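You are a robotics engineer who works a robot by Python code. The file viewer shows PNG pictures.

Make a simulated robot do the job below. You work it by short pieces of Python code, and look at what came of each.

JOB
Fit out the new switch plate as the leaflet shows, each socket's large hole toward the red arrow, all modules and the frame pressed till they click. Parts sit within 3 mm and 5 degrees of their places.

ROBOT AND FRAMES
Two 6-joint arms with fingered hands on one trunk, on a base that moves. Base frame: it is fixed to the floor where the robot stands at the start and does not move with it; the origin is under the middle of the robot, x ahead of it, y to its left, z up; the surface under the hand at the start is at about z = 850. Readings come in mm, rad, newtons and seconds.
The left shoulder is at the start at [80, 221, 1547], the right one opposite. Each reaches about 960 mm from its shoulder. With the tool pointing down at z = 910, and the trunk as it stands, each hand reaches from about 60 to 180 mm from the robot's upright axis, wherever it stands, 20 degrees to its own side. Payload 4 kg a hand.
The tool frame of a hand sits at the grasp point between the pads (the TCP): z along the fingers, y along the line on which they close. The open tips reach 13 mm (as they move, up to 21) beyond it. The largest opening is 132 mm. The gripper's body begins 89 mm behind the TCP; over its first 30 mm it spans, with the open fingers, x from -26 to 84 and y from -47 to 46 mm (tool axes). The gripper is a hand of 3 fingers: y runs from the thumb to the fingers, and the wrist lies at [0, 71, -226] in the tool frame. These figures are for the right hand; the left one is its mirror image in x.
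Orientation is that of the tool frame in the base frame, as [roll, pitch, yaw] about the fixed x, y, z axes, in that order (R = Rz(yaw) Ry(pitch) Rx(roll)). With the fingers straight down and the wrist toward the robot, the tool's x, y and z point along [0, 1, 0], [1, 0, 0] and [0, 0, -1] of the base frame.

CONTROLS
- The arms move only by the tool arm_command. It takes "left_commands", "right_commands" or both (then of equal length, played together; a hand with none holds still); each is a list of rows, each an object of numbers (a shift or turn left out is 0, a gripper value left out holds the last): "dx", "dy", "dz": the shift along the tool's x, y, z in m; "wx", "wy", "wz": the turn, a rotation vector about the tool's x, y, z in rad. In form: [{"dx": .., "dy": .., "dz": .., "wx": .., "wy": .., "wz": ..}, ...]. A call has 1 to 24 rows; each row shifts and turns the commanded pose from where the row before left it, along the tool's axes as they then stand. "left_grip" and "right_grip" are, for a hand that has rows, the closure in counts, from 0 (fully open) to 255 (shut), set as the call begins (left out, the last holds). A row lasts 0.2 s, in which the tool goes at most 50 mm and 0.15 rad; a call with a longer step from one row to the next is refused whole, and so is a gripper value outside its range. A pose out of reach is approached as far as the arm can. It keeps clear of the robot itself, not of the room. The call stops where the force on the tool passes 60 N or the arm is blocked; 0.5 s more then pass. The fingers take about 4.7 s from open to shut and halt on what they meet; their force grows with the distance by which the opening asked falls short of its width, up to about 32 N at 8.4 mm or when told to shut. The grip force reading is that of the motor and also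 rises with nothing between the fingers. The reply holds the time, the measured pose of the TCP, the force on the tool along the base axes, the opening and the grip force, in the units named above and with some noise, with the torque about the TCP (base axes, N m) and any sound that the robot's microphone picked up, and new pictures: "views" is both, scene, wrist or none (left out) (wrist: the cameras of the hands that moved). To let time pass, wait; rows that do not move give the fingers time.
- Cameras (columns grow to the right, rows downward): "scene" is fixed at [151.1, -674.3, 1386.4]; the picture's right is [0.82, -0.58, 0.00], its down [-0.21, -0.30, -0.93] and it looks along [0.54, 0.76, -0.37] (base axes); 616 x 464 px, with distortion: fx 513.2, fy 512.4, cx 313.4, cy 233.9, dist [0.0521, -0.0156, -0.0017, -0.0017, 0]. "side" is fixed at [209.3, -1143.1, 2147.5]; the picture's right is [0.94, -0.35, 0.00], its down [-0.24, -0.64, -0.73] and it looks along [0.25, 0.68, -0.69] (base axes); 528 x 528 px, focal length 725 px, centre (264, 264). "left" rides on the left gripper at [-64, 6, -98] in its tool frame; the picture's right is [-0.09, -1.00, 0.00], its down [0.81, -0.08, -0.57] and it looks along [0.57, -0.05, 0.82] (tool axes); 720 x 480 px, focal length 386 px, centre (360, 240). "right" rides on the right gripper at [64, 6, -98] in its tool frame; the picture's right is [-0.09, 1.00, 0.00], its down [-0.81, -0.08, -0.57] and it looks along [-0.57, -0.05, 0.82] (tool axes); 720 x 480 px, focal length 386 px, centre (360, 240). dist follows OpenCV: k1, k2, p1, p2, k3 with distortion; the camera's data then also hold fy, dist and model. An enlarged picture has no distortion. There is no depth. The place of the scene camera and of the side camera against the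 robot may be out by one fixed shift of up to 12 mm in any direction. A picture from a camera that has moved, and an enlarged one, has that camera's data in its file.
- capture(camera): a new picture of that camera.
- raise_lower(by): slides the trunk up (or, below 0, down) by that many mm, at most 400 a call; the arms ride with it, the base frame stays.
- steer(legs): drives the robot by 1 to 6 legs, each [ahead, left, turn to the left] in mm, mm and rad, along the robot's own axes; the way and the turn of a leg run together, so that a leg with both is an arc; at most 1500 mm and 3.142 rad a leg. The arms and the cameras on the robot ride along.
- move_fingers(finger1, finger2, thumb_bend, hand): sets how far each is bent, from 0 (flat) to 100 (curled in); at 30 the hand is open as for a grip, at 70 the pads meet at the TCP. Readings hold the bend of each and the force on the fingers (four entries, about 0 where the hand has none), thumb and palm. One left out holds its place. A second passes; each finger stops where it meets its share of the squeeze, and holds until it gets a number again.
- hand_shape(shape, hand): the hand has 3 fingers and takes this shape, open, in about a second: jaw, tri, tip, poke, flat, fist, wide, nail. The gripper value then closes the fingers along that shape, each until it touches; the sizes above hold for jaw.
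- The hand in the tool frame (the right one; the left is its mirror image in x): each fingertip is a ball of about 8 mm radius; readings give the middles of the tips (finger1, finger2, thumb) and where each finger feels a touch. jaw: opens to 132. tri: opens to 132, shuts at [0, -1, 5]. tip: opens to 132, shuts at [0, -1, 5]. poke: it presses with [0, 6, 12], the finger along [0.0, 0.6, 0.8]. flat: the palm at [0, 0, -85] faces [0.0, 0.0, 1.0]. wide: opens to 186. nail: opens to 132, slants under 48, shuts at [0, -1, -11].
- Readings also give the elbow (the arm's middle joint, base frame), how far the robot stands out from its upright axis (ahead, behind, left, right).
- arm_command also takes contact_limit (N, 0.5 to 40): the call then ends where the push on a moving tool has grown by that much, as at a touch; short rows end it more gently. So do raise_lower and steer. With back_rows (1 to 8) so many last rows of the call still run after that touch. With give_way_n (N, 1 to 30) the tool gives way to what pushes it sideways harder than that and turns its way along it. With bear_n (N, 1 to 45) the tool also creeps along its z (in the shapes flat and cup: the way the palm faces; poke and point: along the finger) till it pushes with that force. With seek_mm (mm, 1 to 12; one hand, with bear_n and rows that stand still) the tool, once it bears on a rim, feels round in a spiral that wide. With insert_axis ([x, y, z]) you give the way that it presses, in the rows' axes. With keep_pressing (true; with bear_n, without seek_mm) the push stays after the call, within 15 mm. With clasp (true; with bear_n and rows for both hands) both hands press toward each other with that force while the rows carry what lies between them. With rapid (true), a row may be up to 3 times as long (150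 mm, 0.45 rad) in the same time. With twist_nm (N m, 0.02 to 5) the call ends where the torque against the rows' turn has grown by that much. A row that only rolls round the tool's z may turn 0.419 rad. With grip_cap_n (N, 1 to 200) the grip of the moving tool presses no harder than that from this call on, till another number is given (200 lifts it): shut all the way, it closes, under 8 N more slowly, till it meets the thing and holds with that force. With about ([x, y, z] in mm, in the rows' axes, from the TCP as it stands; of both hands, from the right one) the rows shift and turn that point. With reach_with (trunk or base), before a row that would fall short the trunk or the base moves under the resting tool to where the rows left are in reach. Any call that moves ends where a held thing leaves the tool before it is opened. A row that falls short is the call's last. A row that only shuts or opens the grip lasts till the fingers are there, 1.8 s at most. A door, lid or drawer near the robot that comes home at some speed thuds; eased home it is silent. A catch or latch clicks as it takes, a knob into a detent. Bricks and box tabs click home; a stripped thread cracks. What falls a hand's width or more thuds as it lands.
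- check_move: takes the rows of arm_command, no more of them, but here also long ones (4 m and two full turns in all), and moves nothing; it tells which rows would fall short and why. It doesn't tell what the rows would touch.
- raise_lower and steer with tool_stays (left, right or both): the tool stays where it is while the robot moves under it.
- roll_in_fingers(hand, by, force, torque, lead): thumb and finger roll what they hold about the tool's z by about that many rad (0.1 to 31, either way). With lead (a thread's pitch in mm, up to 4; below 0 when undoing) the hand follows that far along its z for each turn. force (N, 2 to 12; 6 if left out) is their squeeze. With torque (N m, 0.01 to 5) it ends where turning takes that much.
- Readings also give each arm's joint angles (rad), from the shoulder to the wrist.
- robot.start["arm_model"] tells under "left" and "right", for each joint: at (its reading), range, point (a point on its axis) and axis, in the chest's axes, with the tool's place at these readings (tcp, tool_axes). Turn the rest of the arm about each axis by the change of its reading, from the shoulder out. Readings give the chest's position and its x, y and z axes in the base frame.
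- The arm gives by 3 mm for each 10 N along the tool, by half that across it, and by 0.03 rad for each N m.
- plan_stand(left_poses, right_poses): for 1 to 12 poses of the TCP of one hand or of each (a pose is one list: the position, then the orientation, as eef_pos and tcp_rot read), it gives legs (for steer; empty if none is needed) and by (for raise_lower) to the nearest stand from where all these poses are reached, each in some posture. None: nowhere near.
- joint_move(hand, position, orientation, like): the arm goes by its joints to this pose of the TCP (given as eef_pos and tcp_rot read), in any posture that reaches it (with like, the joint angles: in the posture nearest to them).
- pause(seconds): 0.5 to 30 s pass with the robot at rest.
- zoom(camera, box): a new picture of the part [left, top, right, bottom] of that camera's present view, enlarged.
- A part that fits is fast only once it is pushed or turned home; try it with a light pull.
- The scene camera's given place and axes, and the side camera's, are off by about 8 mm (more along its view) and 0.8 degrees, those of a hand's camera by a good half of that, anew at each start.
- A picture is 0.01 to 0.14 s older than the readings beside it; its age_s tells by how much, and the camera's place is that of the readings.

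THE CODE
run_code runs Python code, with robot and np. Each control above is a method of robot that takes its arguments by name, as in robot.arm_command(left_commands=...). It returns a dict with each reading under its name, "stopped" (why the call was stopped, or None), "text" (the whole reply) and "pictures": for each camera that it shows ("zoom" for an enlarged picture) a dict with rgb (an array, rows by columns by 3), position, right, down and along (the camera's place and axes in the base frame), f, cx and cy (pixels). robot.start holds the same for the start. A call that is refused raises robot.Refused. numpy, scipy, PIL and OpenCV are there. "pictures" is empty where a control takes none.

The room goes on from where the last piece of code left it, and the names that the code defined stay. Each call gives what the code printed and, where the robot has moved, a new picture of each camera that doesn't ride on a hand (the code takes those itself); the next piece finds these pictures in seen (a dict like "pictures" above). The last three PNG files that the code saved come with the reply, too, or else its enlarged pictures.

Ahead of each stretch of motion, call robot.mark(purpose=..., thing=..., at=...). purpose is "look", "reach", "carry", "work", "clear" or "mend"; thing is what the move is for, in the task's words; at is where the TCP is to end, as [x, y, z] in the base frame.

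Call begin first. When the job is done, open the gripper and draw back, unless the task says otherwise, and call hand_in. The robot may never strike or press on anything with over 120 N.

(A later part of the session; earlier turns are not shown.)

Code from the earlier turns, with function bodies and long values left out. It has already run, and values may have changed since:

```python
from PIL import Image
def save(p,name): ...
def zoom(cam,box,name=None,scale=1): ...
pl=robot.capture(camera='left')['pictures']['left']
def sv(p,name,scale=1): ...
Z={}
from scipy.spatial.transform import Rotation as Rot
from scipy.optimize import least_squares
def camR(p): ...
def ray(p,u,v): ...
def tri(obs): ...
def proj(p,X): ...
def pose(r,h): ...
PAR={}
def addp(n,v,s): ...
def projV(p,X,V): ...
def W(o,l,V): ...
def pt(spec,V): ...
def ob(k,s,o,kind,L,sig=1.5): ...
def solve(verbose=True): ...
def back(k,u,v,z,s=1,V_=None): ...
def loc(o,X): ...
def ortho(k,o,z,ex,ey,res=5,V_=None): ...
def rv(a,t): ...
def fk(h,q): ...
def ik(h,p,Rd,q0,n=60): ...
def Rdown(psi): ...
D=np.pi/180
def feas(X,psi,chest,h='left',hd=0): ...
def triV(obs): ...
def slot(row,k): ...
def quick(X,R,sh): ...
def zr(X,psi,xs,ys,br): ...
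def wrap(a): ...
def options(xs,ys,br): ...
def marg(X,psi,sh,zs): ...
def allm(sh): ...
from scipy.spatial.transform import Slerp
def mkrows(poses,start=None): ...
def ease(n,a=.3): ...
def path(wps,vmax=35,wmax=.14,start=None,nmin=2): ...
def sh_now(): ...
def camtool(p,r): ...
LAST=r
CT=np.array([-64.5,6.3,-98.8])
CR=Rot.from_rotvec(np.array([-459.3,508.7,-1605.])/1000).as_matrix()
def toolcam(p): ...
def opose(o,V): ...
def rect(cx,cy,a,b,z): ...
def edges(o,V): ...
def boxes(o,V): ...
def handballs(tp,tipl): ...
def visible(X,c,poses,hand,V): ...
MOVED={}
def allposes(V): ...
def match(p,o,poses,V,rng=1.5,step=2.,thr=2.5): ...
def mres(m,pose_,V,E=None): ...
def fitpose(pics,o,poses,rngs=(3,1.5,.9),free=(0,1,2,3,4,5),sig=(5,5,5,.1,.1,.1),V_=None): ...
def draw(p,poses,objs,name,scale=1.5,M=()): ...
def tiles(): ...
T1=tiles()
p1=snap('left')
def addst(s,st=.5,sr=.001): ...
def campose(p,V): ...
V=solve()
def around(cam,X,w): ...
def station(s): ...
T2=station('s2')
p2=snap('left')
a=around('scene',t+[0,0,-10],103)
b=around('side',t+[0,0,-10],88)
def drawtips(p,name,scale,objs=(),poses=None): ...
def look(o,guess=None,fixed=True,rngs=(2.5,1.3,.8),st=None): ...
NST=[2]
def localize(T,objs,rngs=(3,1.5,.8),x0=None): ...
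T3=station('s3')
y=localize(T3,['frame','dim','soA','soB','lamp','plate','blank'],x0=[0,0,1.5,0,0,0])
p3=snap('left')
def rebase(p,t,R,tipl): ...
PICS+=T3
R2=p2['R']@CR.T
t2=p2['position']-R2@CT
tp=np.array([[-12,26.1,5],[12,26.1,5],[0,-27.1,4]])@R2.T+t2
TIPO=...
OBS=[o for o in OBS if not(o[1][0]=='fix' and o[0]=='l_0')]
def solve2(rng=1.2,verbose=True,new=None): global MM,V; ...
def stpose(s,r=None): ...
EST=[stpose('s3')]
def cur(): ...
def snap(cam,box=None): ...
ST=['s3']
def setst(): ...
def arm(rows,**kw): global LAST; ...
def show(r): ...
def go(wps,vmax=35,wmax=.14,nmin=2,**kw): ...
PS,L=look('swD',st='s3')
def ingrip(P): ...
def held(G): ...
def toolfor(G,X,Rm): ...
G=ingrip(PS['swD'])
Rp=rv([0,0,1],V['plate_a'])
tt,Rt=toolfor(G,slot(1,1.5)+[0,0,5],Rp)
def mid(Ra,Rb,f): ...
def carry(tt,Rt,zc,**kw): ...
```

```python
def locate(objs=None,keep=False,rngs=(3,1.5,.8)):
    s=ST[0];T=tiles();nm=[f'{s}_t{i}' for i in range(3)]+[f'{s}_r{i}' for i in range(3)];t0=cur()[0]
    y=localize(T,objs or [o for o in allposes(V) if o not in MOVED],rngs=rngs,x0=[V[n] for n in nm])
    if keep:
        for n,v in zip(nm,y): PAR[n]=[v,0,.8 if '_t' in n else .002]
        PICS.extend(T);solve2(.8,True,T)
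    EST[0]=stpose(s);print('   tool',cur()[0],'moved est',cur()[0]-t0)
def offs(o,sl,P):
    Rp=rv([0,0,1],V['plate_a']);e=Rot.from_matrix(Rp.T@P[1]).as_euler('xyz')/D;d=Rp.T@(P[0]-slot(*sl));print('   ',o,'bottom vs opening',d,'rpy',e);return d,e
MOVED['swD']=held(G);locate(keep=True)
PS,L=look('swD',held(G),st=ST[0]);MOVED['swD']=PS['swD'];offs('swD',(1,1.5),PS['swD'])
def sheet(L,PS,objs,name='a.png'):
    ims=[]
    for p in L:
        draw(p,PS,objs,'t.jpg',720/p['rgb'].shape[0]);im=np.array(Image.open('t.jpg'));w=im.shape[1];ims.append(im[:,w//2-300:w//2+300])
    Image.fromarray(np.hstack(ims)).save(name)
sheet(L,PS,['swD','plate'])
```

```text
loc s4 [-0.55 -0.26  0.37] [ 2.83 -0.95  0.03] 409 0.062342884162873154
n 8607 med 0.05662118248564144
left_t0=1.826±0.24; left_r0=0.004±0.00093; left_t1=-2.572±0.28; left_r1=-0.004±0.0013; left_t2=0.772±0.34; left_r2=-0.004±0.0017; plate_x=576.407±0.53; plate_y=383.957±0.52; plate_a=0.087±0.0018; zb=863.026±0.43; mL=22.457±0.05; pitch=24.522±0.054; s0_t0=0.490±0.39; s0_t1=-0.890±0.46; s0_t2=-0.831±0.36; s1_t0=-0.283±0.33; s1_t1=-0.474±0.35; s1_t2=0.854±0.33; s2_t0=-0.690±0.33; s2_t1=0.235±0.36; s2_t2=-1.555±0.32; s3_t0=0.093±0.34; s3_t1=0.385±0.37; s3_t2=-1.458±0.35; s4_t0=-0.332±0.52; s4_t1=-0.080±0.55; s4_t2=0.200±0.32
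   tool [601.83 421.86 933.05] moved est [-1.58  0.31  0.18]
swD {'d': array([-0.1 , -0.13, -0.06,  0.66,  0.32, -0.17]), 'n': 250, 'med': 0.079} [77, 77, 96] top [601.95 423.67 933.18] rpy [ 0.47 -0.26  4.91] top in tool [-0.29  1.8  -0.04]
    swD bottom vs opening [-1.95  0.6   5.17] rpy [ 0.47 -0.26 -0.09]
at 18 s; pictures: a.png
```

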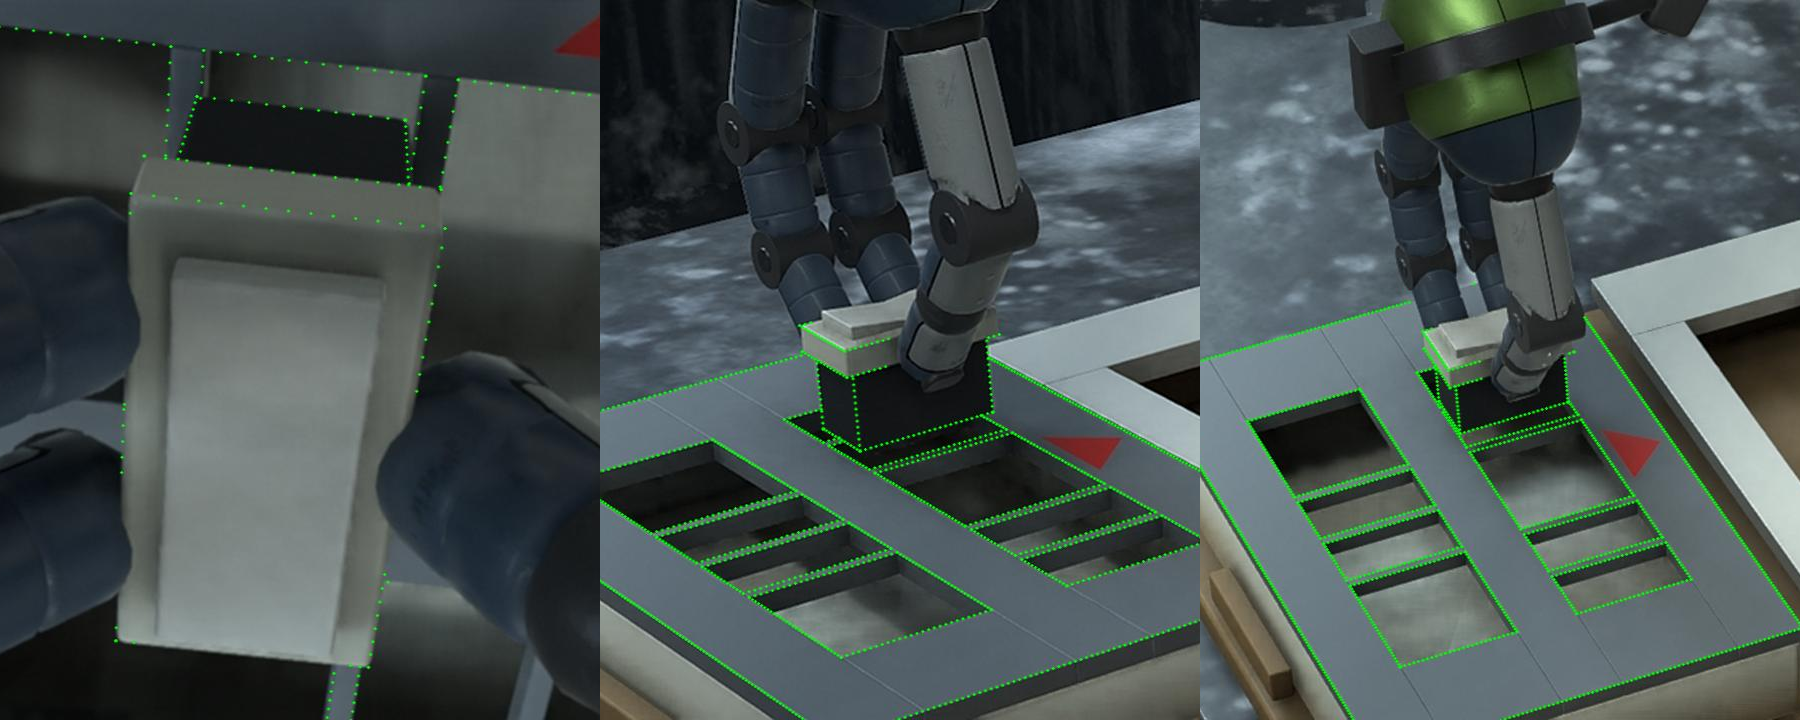

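```python
def prot(): return rv([0,0,1],V['plate_a'])
def measure(o,sl,name='a.png',flip=0):
    global G
    MOVED[o]=held(G);locate(['plate']+(['frame'] if 'frame' not in MOVED else []))
    PS,L=look(o,held(G),st=ST[0]);MOVED[o]=PS[o];G=ingrip(PS[o]);d=offs(o,sl,PS[o]);sheet(L,PS,[o,'plate'],name);return d
G=ingrip(PS['swD'])
r=go([toolfor(G,slot(1,1.5)+[0,0,1.5],prot())],vmax=4)
d,e=measure('swD',(1,1.5))
```

```text
rows 2
t 19.2 pos [604.6 421.9 927.2] psi 95.30 zax [-0.34  2.48] F [-0.3, 0.1, -0.2] T [0.01, 0.01, -0.01] gap 18.6 gf 17.6 ff [9.4, 9.3, 0.0, 0.0, 18.9, 0.1] tips [[-12.5, 18.3, 5.5], [11.2, 19.0, 5.8], [0.9, -16.6, 3.5]] stopped None
   left_touch : [[-11.1, 13.2, 4.6], [11.8, 12.4, 4.5], [-0.2, -10.5, 4.3]]
   reading - reckoned [ 0.66  0.23 -2.2 ] [ 0.13  0.13 -0.11]
loc s5 [0.24 0.39 1.42] [-0.39  0.34  0.01] 384 0.04936659861128517
   tool [604.8  422.25 928.64] moved est [ 0.77  0.55 -0.42]
swD {'d': array([-0.01,  0.03, -0.07, -0.17, -0.  ,  0.05]), 'n': 269, 'med': 0.061} [77, 93, 99] top [604.92 424.11 928.69] rpy [-0.04  0.15  4.93] top in tool [-0.28  1.84  0.03]
    swD bottom vs opening [0.83 0.52 0.68] rpy [-0.04  0.15 -0.06]
at 19 s; pictures: scene, side, a.png
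```

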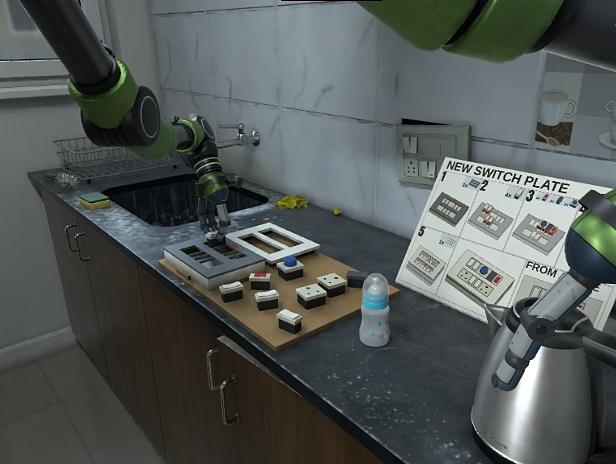

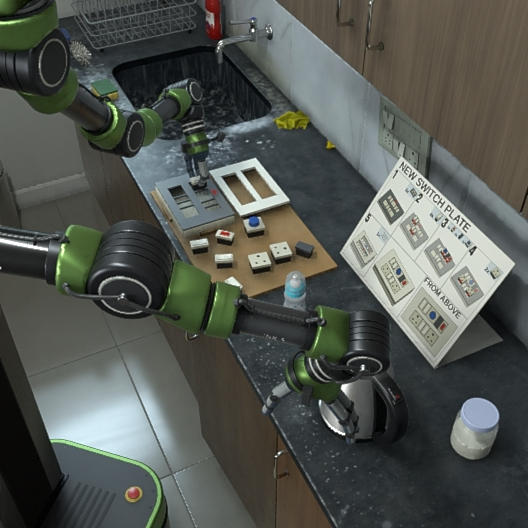

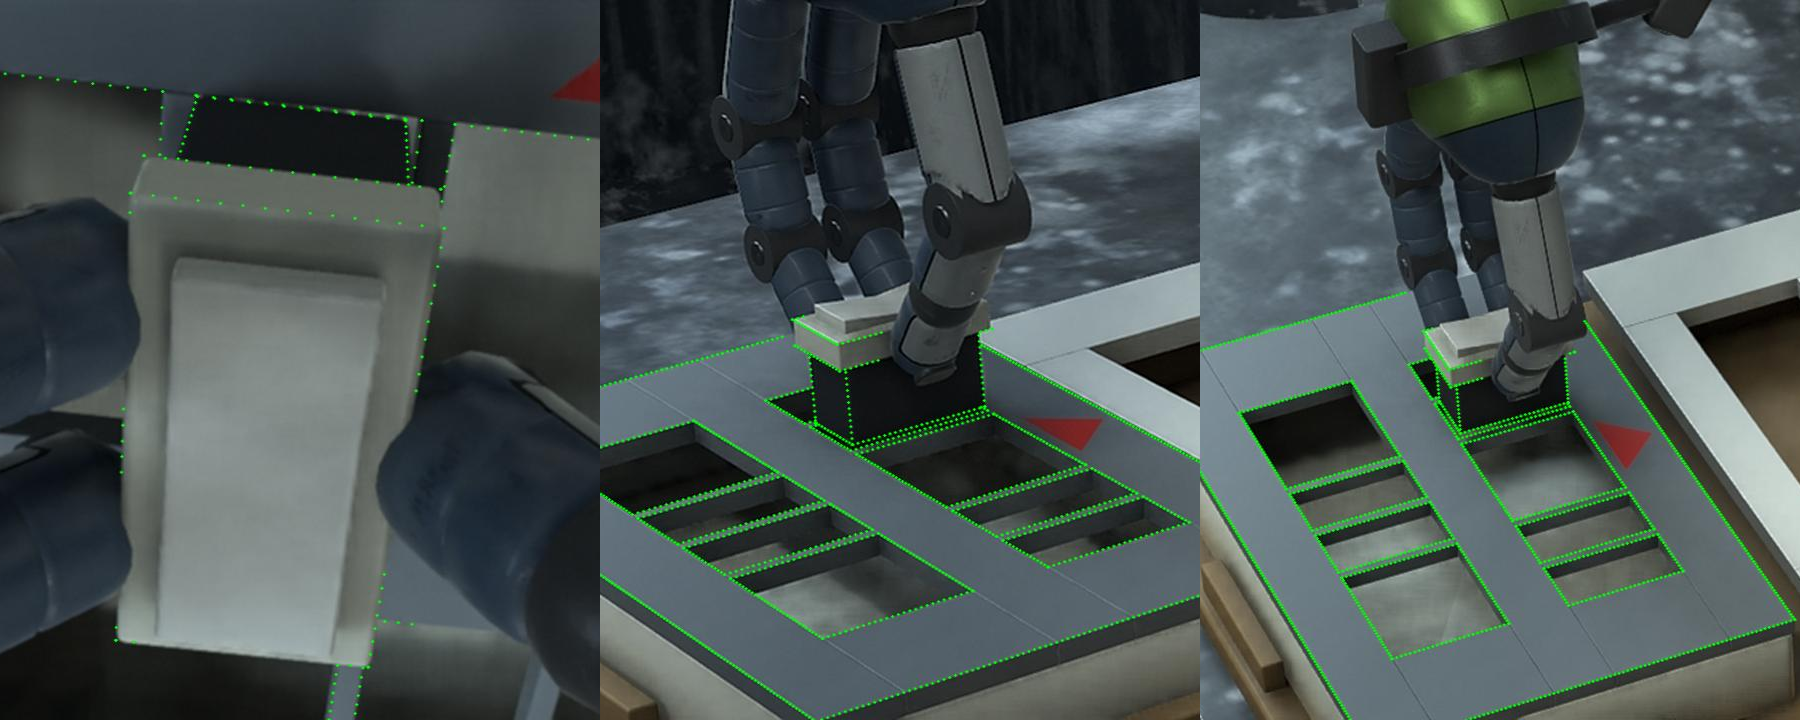

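```python
def insert(o,sl,depth,lim=4,gain=.8):
    P=held(G);d=P[0]-slot(*sl);rest=np.r_[d[:2]*(1-gain),0]
    zs=[max(d[2]-1.5,min(d[2],.8)),-.5,-2.5]+list(np.linspace(-2.5,-depth,max(2,int((depth-2.5)/3.5)+1))[1:])
    return arm(mkrows([toolfor(G,slot(*sl)+rest+[0,0,z],prot()) for z in zs]),contact_limit=lim)
r=insert('swD',(1,1.5),16)
d,e=measure('swD',(1,1.5))
```

```text
t 21.1 pos [606.2 421.2 910.1] psi 95.24 zax [-0.34  2.48] F [-2.1, 0.4, 0.6] T [0.01, 0.01, -0.01] gap 19.0 gf 17.9 ff [9.9, 10.3, 0.0, 0.1, 19.1, 0.1] tips [[-12.0, 18.0, 5.5], [11.8, 18.6, 4.8], [-0.2, -17.7, 3.4]] stopped None
   left_touch : [[-11.0, 13.0, 5.0], [11.6, 12.3, 4.6], [0.1, -11.3, 4.0]]
   reading - reckoned [ 2.1  -0.55 -1.86] [-0.03  0.13 -0.12]
loc s6 [-1.48  0.25  1.43] [ 0.69 -0.46  2.65] 374 0.03994179459251199
   tool [604.78 421.35 911.49] moved est [ 0.36 -0.32 -0.19]
swD {'d': array([ 0.43, -0.36,  0.58,  1.76, -0.71,  0.25]), 'n': 143, 'med': 0.081} [52, 47, 44] top [605.26 422.71 912.12] rpy [ 1.7  -0.77  5.26] top in tool [-0.61  1.34 -0.57]
    swD bottom vs opening [  1.52  -0.01 -15.88] rpy [ 1.7  -0.77  0.27]
at 21 s; pictures: scene, side, a.png
```

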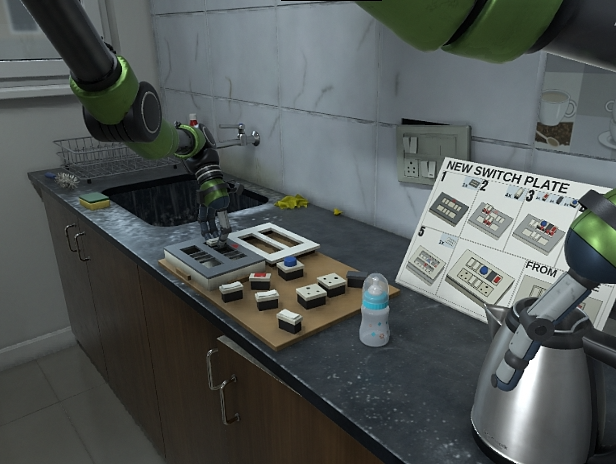

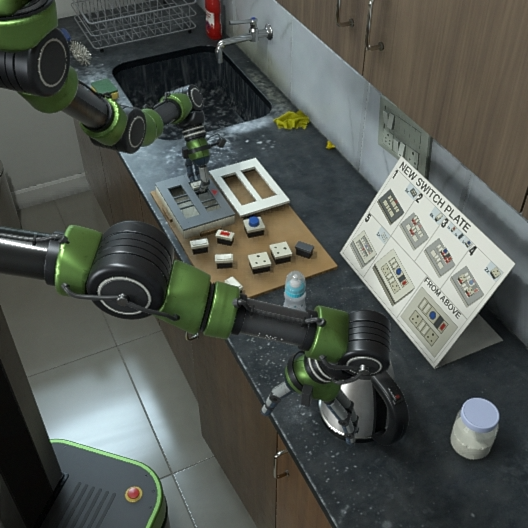

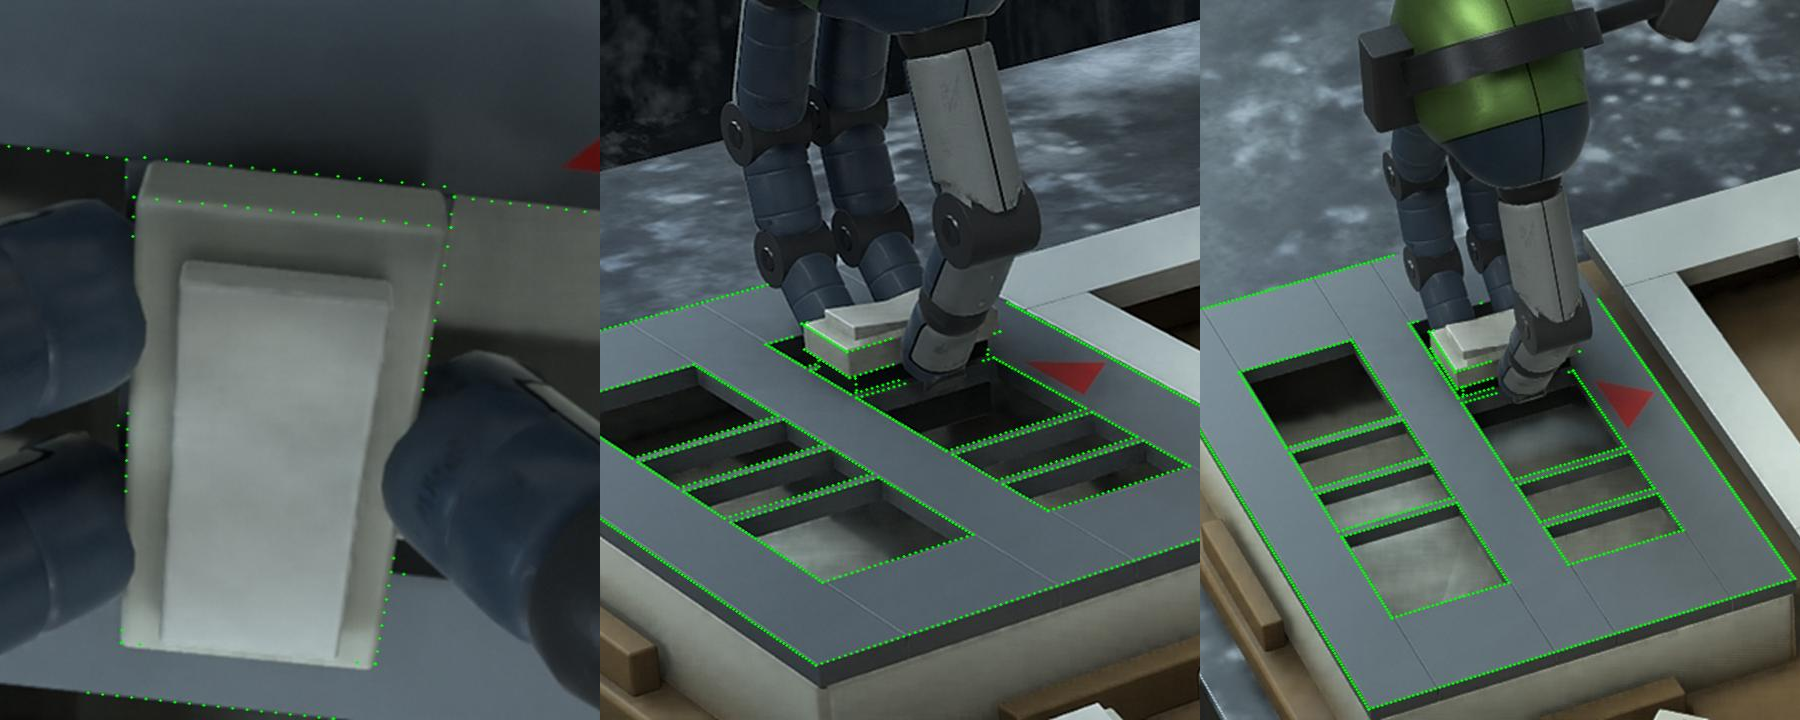

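```python
def cnt(gap): return int(round((132-gap)/.515))
r=arm([{}],left_grip=cnt(33))
def seatpose(sl,up=0,flip=0): return slot(*sl)+[0,0,up-(V['hm']-V['hfl'])],prot()
def check(o,sl,up=0,name='a.png'):
    PS,L=look(o,seatpose(sl,up),st=ST[0]);MOVED[o]=PS[o];top=PS[o][0]+PS[o][1]@[0,0,V['hm']];print('    top vs opening',prot().T@(top-slot(*sl)));sheet(L,PS,[o],name)
def thumbpose(X,R):
    th=np.array(LAST['left_fingertips'][2]);return X-R@np.array([0,th[1],4])+[0,0,9],R
t,R=cur();Rq=Rdown(V['plate_a']+90*D)
tp_=thumbpose(slot(1,1.5)+[0,0,19],Rq)
robot.mark(purpose='work',thing='switch module',at=list(map(float,tp_[0]-[0,0,9])))
r=go([(np.r_[t[:2],tp_[0][2]+1],R),tp_],vmax=14)
locate(['plate','frame']);check('swD',(1,1.5),2)
```

```text
t 22.2 pos [605.  420.1 910.3] psi 95.24 zax [-0.34  2.48] F [-0.7, -0.2, 1.0] T [0.02, 0.02, 0.02] gap 31.3 gf 0.0 ff [0.0, 0.1, 0.0, 0.0, 0.1, 0.1] tips [[-11.7, 23.6, 5.8], [11.8, 24.1, 6.5], [-0.5, -25.0, 4.1]] stopped None
   left_mean force : [-0.47, 0.07, 0.41]
   reading - reckoned [ 0.22 -1.25 -1.19] [-0.04  0.03 -0.15]
rows 5
t 23.8 pos [604.4 447.2 929.6] psi 94.96 zax [ 0.02 -0.26] F [0.1, -0.4, 0.0] T [-0.06, 0.02, 0.01] gap 31.3 gf 0.1 ff [0.0, 0.1, 0.0, 0.1, 0.1, 0.1] tips [[-11.7, 23.6, 5.8], [11.8, 24.1, 6.5], [-0.5, -25.0, 4.1]] stopped None
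   reading - reckoned [ 2.52 -1.19 -1.12] [-0.26 -0.02 -0.03]
loc s8 [-1.42  0.36 -0.04] [ 2.79 -0.64  1.13] 426 0.06354077900872092
   tool [603.06 447.77 929.49] moved est [ 0.8  -0.45 -1.06]
swD {'d': array([ 0.46, -0.5 ,  0.05,  2.01,  0.1 , -0.06]), 'n': 273, 'med': 0.118} [91, 88, 94] top [604.52 422.84 908.09] rpy [ 2.01 -0.07  4.94] top in tool [  0.75 -24.92  21.45]
    top vs opening [ 0.4  -0.69  9.37]
at 24 s; pictures: scene, side, a.png
```

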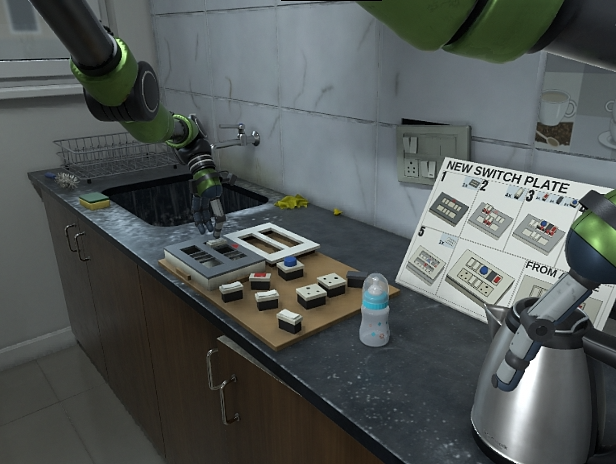

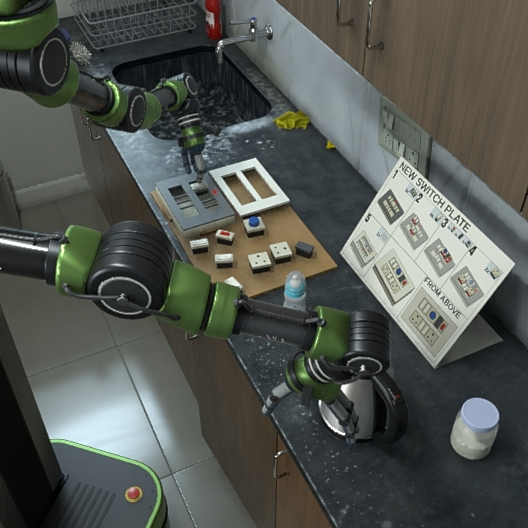

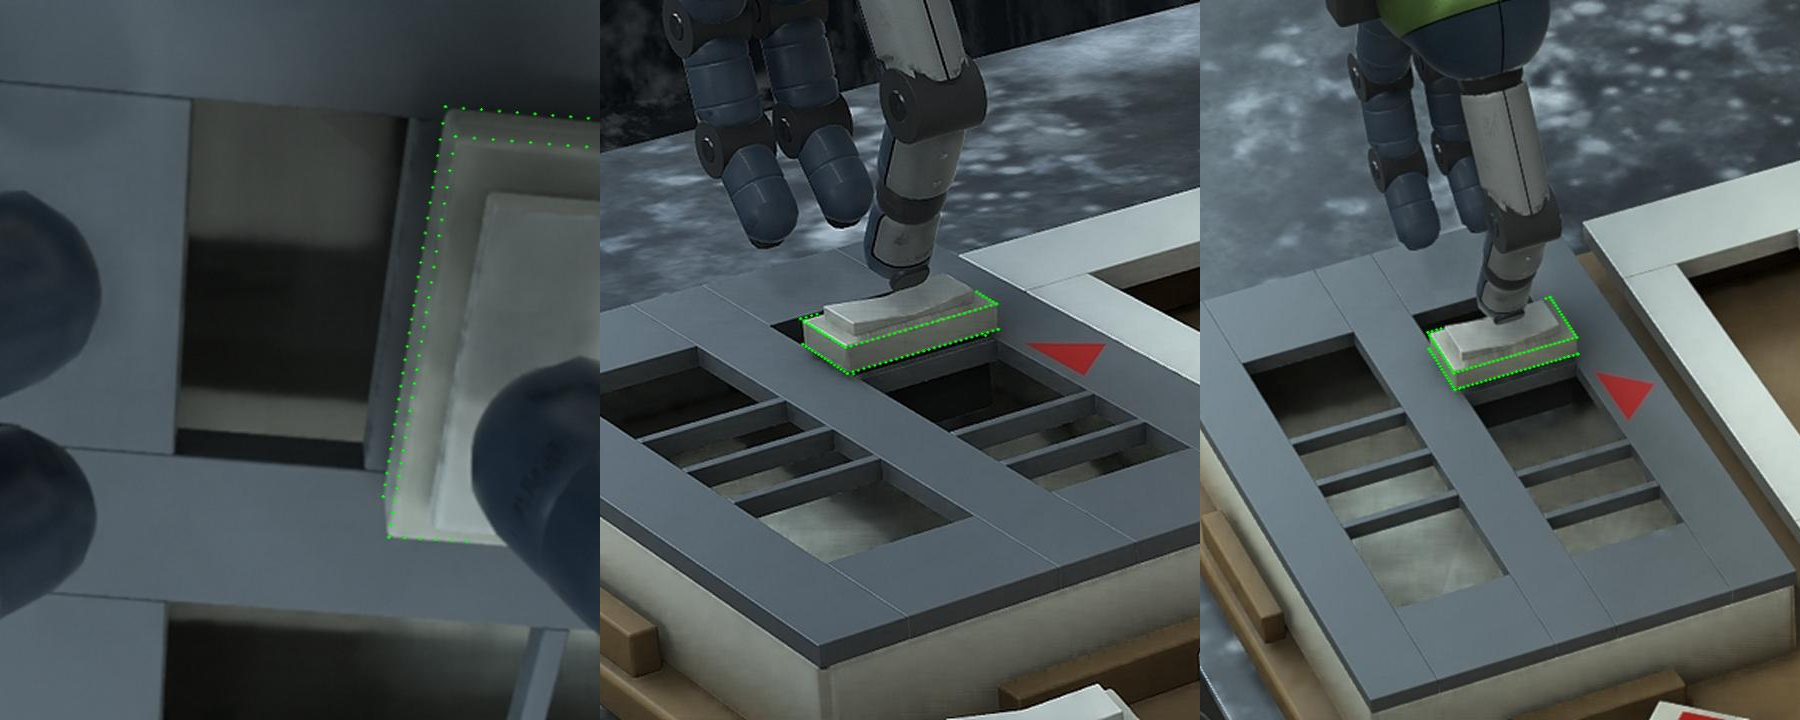

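```python
def down(dzs,**kw):
    t,R=cur();return arm(mkrows([(t-[0,0,z],R) for z in np.cumsum(dzs)]),**kw)
r=down([4,2]+[1.5]*8,contact_limit=22);print(r['text'][:200],r['text'][-300:])
locate(['plate','frame']);check('swD',(1,1.5),.5)
```

```text
t 26.5 pos [604.5 450.2 924. ] psi 94.79 zax [ 0.14 -0.94] F [-1.3, -0.9, 4.6] T [-0.17, 0.0, -0.04] gap 29.9 gf 0.1 ff [0.0, 0.0, 0.0, 0.0, 5.0, 0.0] tips [[-11.7, 23.6, 5.8], [11.8, 24.1, 6.5], [-0.5, -26.7, 5.5]] stopped stopped in row 10 (left hand): the force on the tool changed by as much as was asked; the commanded pose now lies on the row's line, as far along as the tool got
   left_touch : [None, None, [0.4, -28.2, 15.0]]
   heard : snap
   stopped in row 10 (left hand) : the force on the tool changed by as much as was asked; the commanded pose now lies on the row's line, as far along as the tool got
   reading - reckoned [ 1.44  2.43 12.51] [-0.84 -0.08 -0.24]
time_s: 26.5
left_eef_pos: [604.5, 450.2, 924.0]
left_tcp_rot: [-3.125, 0.001, -3.058]
left_ft_force: [-1.3, -0.9, 4.6]
left_torque: [-0.17, 0.0, -0.04]
left_finger_gap: 29.9
left_grip_force: 0.1
left est position: [24.1, -63.2, 1546.2]
chest axes: [[0.7825, -0.6226, -0.0021], [0.6226, 0.7825, -0.0019], [0.0028, 0.0002, 1.0]]
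heard: snap
stopped in row 10 (left hand): the force on the tool changed by as much as was asked; the commanded pose now lies on the row's line, as far along as the tool got
loc s9 [-0. -0.  0.] [-0.  0.  0.] 165 0.3347739055550883
   tool [604.5 450.2 924. ] moved est [-0. -0.  0.]
swD {'d': array([ 1.36,  0.5 , -0.88, -2.88, -0.06, -0.27]), 'n': 233, 'med': 0.168} [63, 82, 88] top [605.41 424.21 905.66] rpy [-2.87  0.18  4.72] top in tool [  1.28 -25.67  18.77]
    top vs opening [1.41 0.6  6.94]
at 26 s; pictures: scene, side, a.png
```

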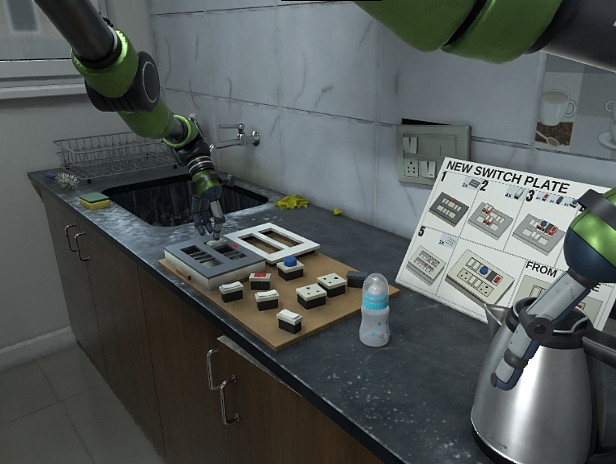

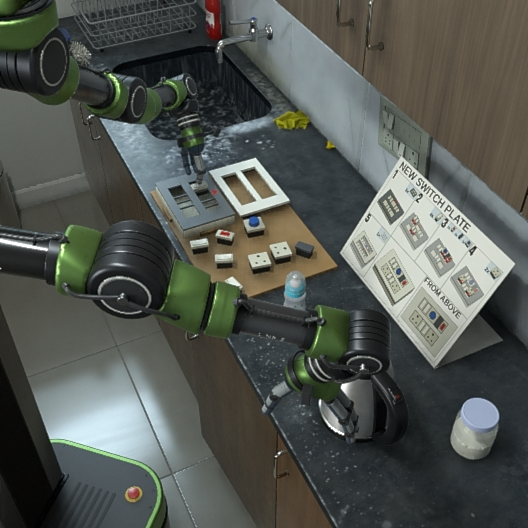

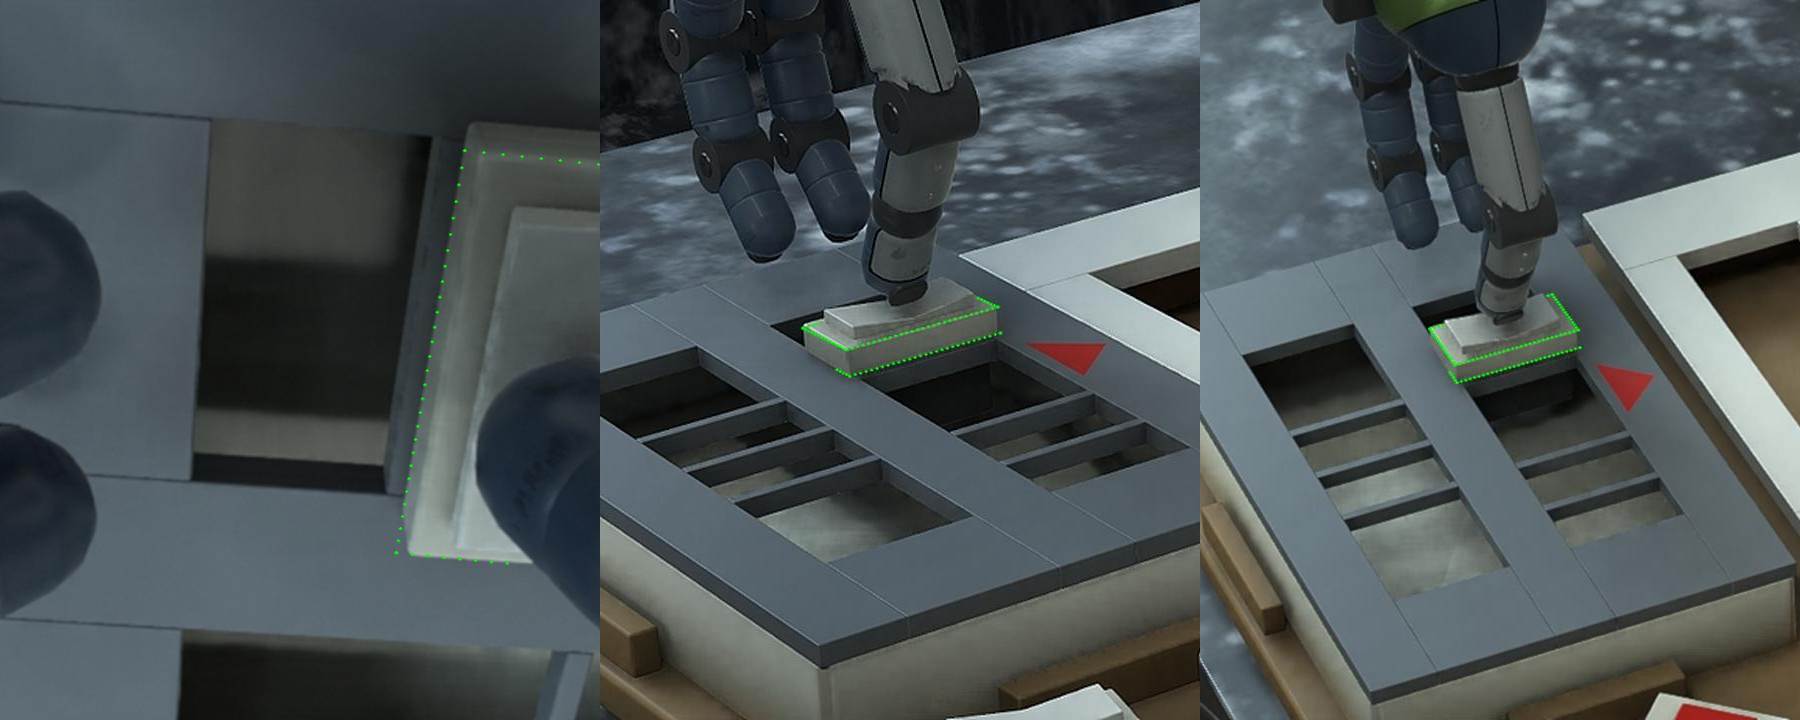

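```python
def localize(T,objs,rngs=(3,1.5,.8),x0=None):
    s=T[0]['st'];nm=[f'{s}_t{i}' for i in range(3)]+[f'{s}_r{i}' for i in range(3)];PS=allposes(V);y=np.zeros(6) if x0 is None else np.array(x0,float);y0=y.copy()
    V.update(zip(nm,y))
    for rg in rngs:
        M=[m for p in T for o in objs for m in [match(p,o,PS,V,rg,2.5)] if m];E={o:edges(o,V) for o in objs}
        if not M: continue
        def f(dy):
            V.update(zip(nm,y+dy));return np.r_[np.concatenate([mres(m,PS[m['o']],V,E[m['o']]) for m in M])/.25,(y+dy-y0)/[2,2,2,.003,.003,.003]]
        res=least_squares(f,np.zeros(6),loss='cauchy',f_scale=max(1,rg),x_scale=[1,1,1,.005,.005,.005]);f(res.x);y=y+res.x
    print('loc',s,y[:3],y[3:]*1000,len(res.fun),round(np.median(np.abs(res.fun))*.25,3));return y
locate(['plate','frame']);check('swD',(1,1.5),.3)
def grasppose(o,g,up=0):
    R=Rdown(V[o+'_a']+g*D);return W(o,(0,0,V['hm']+.5+up),V)-.9*R[:,1],R
def approach(o,g,gap,thing,zc=945,up=24):
    t,R=cur();tt,Rt=grasppose(o,g,up);d=tt-t;d[2]=0
    robot.mark(purpose='reach',thing=thing,at=list(map(float,grasppose(o,g)[0])))
    r=go([(np.r_[(t+.02*d)[:2],t[2]+14],R),(np.r_[(t+.2*d)[:2],max(zc,t[2]+18)],mid(R,Rt,.18)),(np.r_[(t+.85*d)[:2],zc],mid(R,Rt,.88)),(tt,Rt)],left_grip=cnt(gap))
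    locate();t,R=cur();print('   module top in tool',R.T@(W(o,(0,0,V['hm']),V)-t));return r
r=approach('swC',180,57,'switch module')
p=snap('left');drawtips(p,'b.png',1.3,list(allposes(V)))
```

```text
loc s9 [-1.81  0.14  1.03] [ 0.83 -1.01  2.12] 397 0.048
   tool [602.82 450.29 924.95] moved est [-1.68  0.09  0.95]
swD {'d': array([ 0.54, -0.18,  0.55,  1.3 ,  0.18, -0.03]), 'n': 276, 'med': 0.12} [93, 88, 95] top [604.61 423.21 906.89] rpy [1.31 0.07 4.96] top in tool [  0.57 -26.84  18.48]
    top vs opening [ 0.53 -0.33  8.18]
rows 13
t 29.7 pos [573.2  37.8 909.5] psi 107.05 zax [-0.11  0.96] F [-0.3, 0.6, 0.3] T [-0.02, -0.03, -0.02] gap 55.7 gf 0.1 ff [0.0, 0.0, 0.1, 0.1, 0.0, 0.1] tips [[-11.7, 35.8, 5.9], [12.0, 36.3, 5.9], [-0.7, -36.8, 3.9]] stopped None
   reading - reckoned [-0.7   0.83 -7.32] [ 0.96  0.12 -0.07]
loc s10 [ 0.29 -0.28 -1.18] [1.14 4.55 1.39] 132 0.068
   tool [573.07  37.55 908.57] moved est [-0.13 -0.25 -0.93]
   module top in tool [-0.64 -0.2  16.25]
at 30 s; pictures: scene, side, a.png, b.png
```

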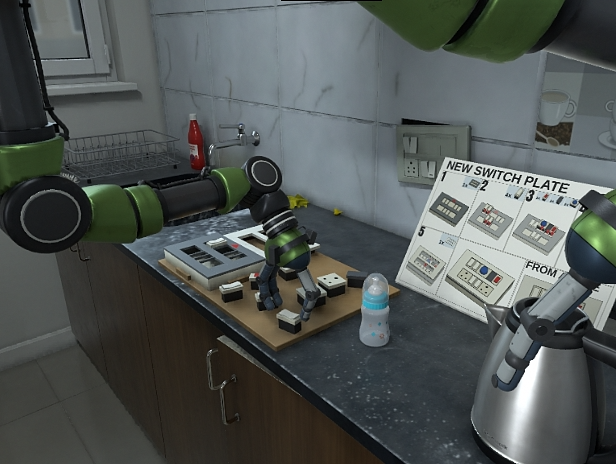

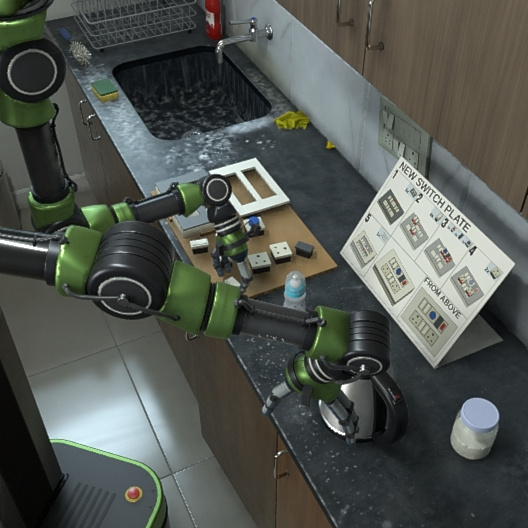

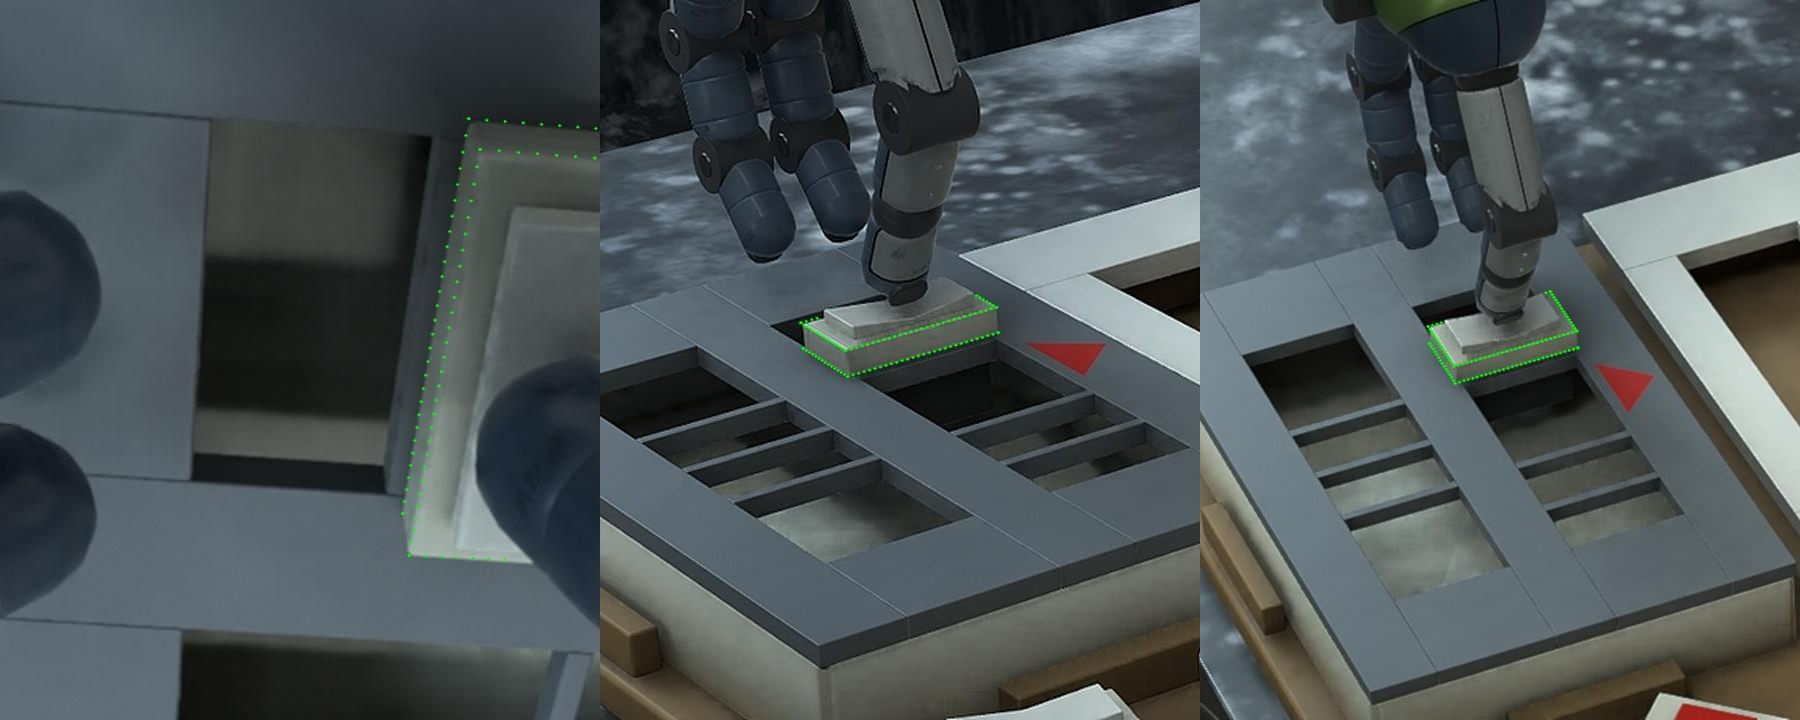

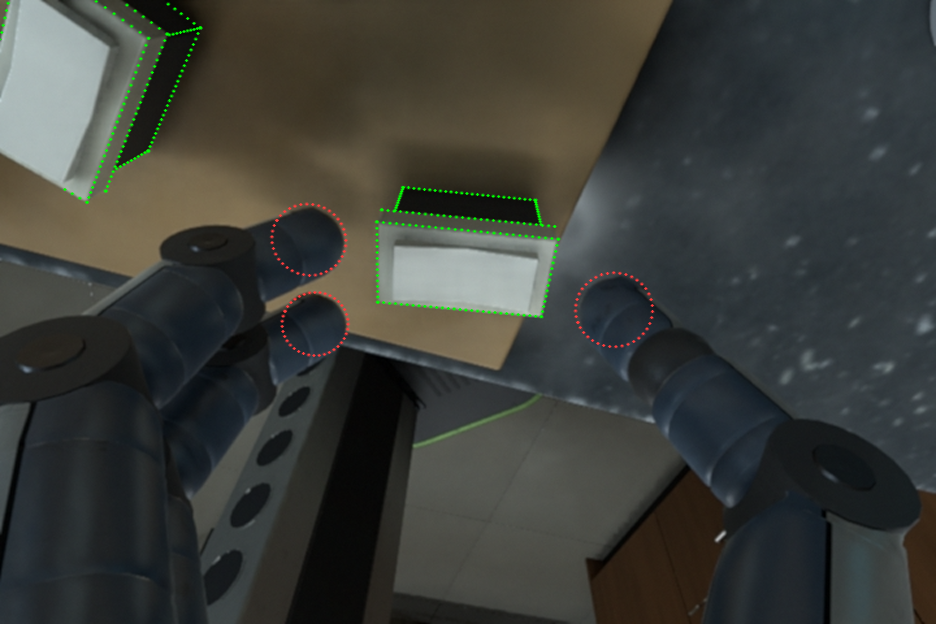

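```python
def descend(o,g):
    r=go([grasppose(o,g)],vmax=10);locate();t,R=cur();e=R.T@(W(o,(0,0,V['hm']),V)-t);print('   module top in tool',e);return e
def grip(o,cap=18):
    global G
    r=arm([{}],left_grip=255,grip_cap_n=cap)
    MOVED[o]=opose(o,V);PS,L=look(o,st=ST[0]);MOVED[o]=PS[o];G=ingrip(PS[o]);sheet(L,PS,[o]);return r
e=descend('swC',180)
if abs(e[0])<1.1 and abs(e[2]-.5)<1.3: grip('swC',16)
```

```text
rows 2
t 30.5 pos [574.7  35.3 892.6] psi 107.11 zax [ 0.3  -0.18] F [-0.6, -0.1, -0.5] T [0.01, 0.02, 0.02] gap 55.7 gf 0.1 ff [0.1, 0.0, 0.0, 0.0, 0.1, 0.0] tips [[-11.7, 35.8, 5.9], [12.0, 36.3, 5.9], [-0.7, -36.8, 3.9]] stopped None
   reading - reckoned [ 0.8  -1.67 -0.22] [-0.18 -0.3  -0.01]
loc s11 [ 0.42 -0.02 -0.4 ] [1.97 2.41 0.02] 131 0.053
   tool [574.88  35.48 892.29] moved est [ 0.86 -1.24 -0.5 ]
   module top in tool [ 0.5   2.62 -0.04]
t 32.0 pos [574.3  35.1 892.5] psi 107.11 zax [ 0.3  -0.18] F [-0.7, 0.1, -0.6] T [0.02, -0.01, 0.0] gap 40.4 gf 16.3 ff [8.5, 8.3, 0.1, 0.1, 16.8, 0.0] tips [[-12.0, 27.7, 4.8], [12.1, 28.1, 4.7], [-0.1, -28.6, 3.2]] stopped None
   left_mean force : [0.22, 0.0, 0.19]
   left_touch : [[-10.6, 21.9, 4.6], [12.9, 23.6, 4.7], [-0.4, -22.6, 2.7]]
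   reading - reckoned [-0.58 -0.38  0.21] [-0.11 -0.14 -0.  ]
swC {'d': array([ 0.54, -2.58,  0.8 , -0.77, -0.2 , -0.88]), 'n': 231, 'med': 0.058} [95, 108, 28] top [574.16  35.31 893.12] rpy [ -0.03  -0.8  -73.75] top in tool [ 0.64  0.08 -0.8 ]
at 32 s; pictures: scene, side, a.png
```

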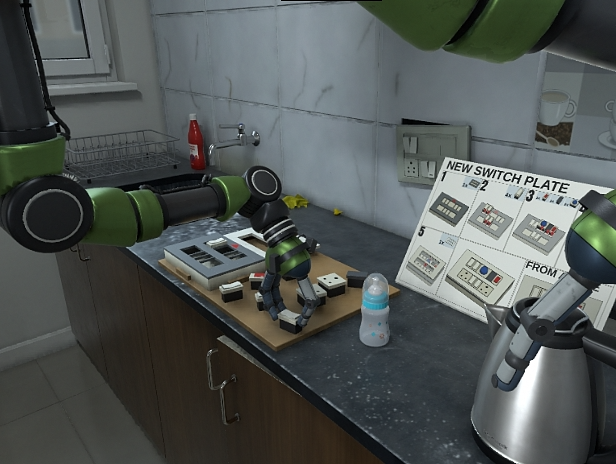

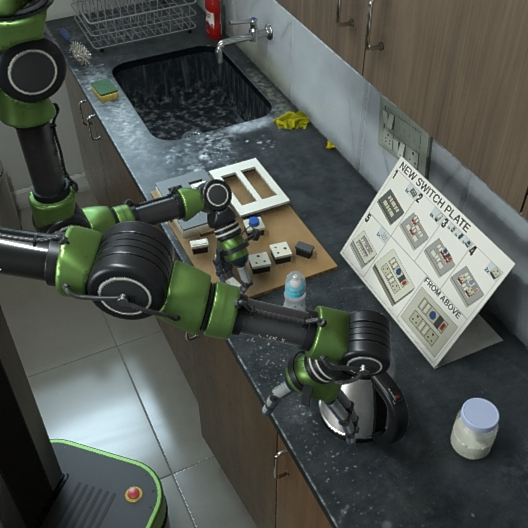

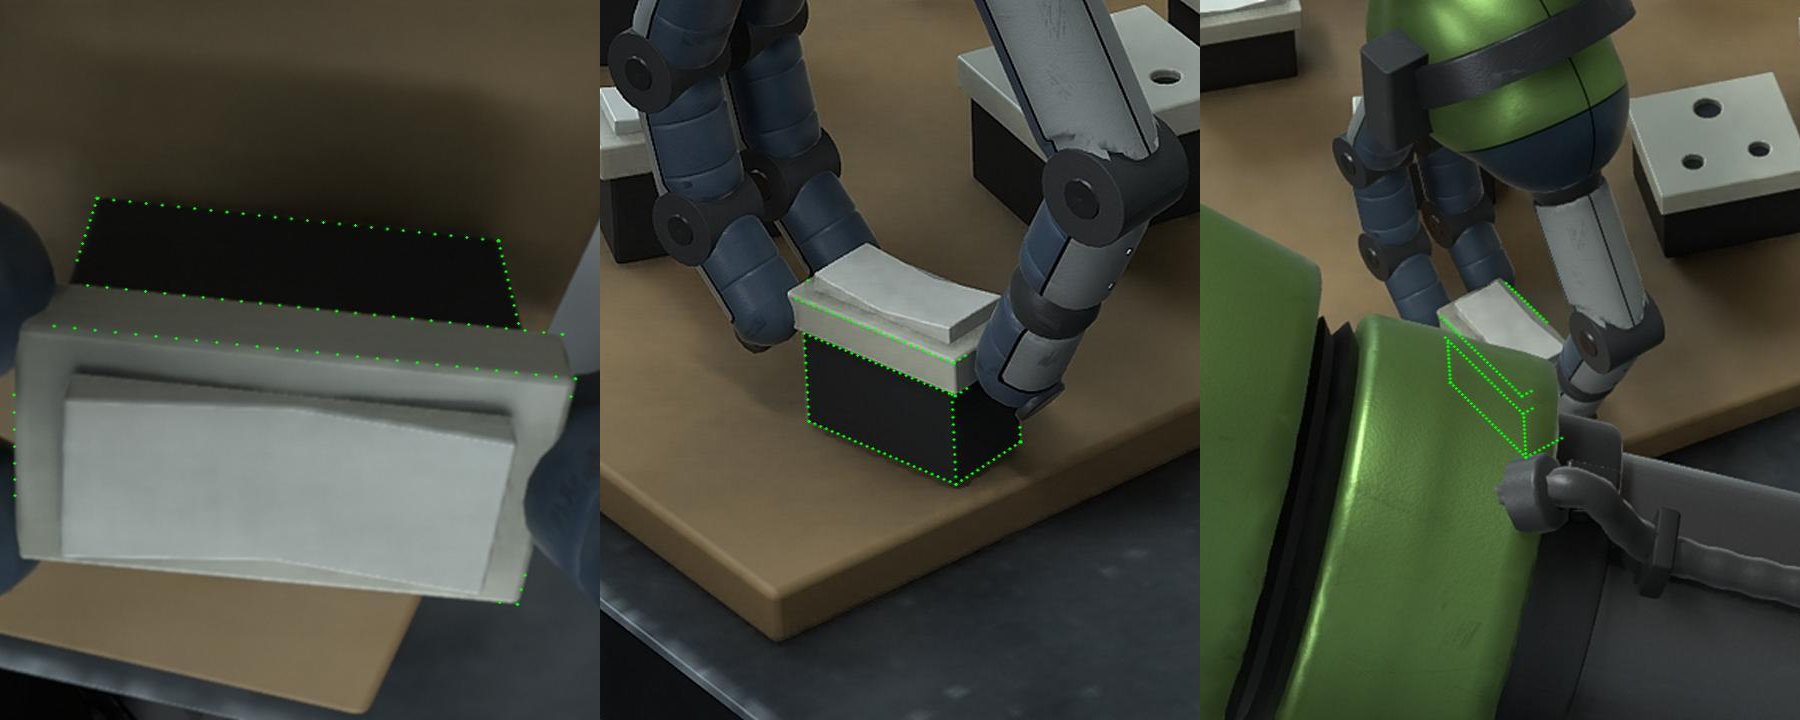

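```python
def runps(ps,**kw):
    q=np.array([quick(t,R,sh_now()) for t,R in ps])
    assert q[:,0].max()<718 and q[:,2].max()<1.995 and q[:,3].max()<2.98 and q[:,3].min()>0,q
    print('rows',len(ps));return arm(mkrows(ps),**kw)
def carry(o,sl,thing,Rm=None,h=4,side=(0,0),zc=958,top=17):
    Rm=prot() if Rm is None else Rm
    tt,Rt=toolfor(G,slot(*sl)+prot()@[side[0],side[1],h],Rm);t,R=cur();d=tt-t;d[2]=0
    robot.mark(purpose='carry',thing=thing,at=list(map(float,tt-[0,0,h+12])))
    ta=tt+[0,0,max(top-h,6)]
    _,ps=path([(np.r_[t[:2],t[2]+36],R),(np.r_[(t+.15*d)[:2],zc],mid(R,Rt,.12)),(np.r_[(t+.85*d)[:2],zc],mid(R,Rt,.9)),(ta,Rt)])
    ps+=[(ta+(tt-ta)*f,Rt) for f in(.35,.75,1)]
    return runps(ps)
r=carry('swC',(1,2.5),'switch module',side=(0,.4))
d,e=measure('swC',(1,2.5))
```

```text
rows 18
t 36.2 pos [602.8 447.8 932.2] psi 185.83 zax [-0.4   0.25] F [-0.2, -0.2, -0.3] T [-0.02, 0.02, 0.01] gap 40.4 gf 16.1 ff [8.3, 8.3, 0.0, 0.1, 16.6, 0.0] tips [[-12.0, 27.7, 4.8], [12.1, 28.1, 4.7], [-0.1, -28.6, 3.2]] stopped None
   left_touch : [[-11.1, 21.8, 4.5], [12.1, 23.1, 5.2], [-0.3, -23.3, 3.1]]
   reading - reckoned [ 0.92 -1.29  0.99] [ 0.11 -0.25 -0.02]
loc s13 [-1.97 -0.54 -0.35] [3.56 0.61 4.63] 685 0.166
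   tool [601.06 447.67 931.62] moved est [-0.96 -1.22  0.27]
swC {'d': array([0.21, 0.16, 0.12, 0.53, 0.17, 0.04]), 'n': 248, 'med': 0.105} [101, 73, 74] top [601.27 447.14 932.54] rpy [ 0.84 -0.12  5.28] top in tool [ 0.54 -0.15 -0.93]
    swC bottom vs opening [-0.66 -0.41  4.54] rpy [ 0.84 -0.12  0.28]
at 36 s; pictures: scene, side, a.png
```

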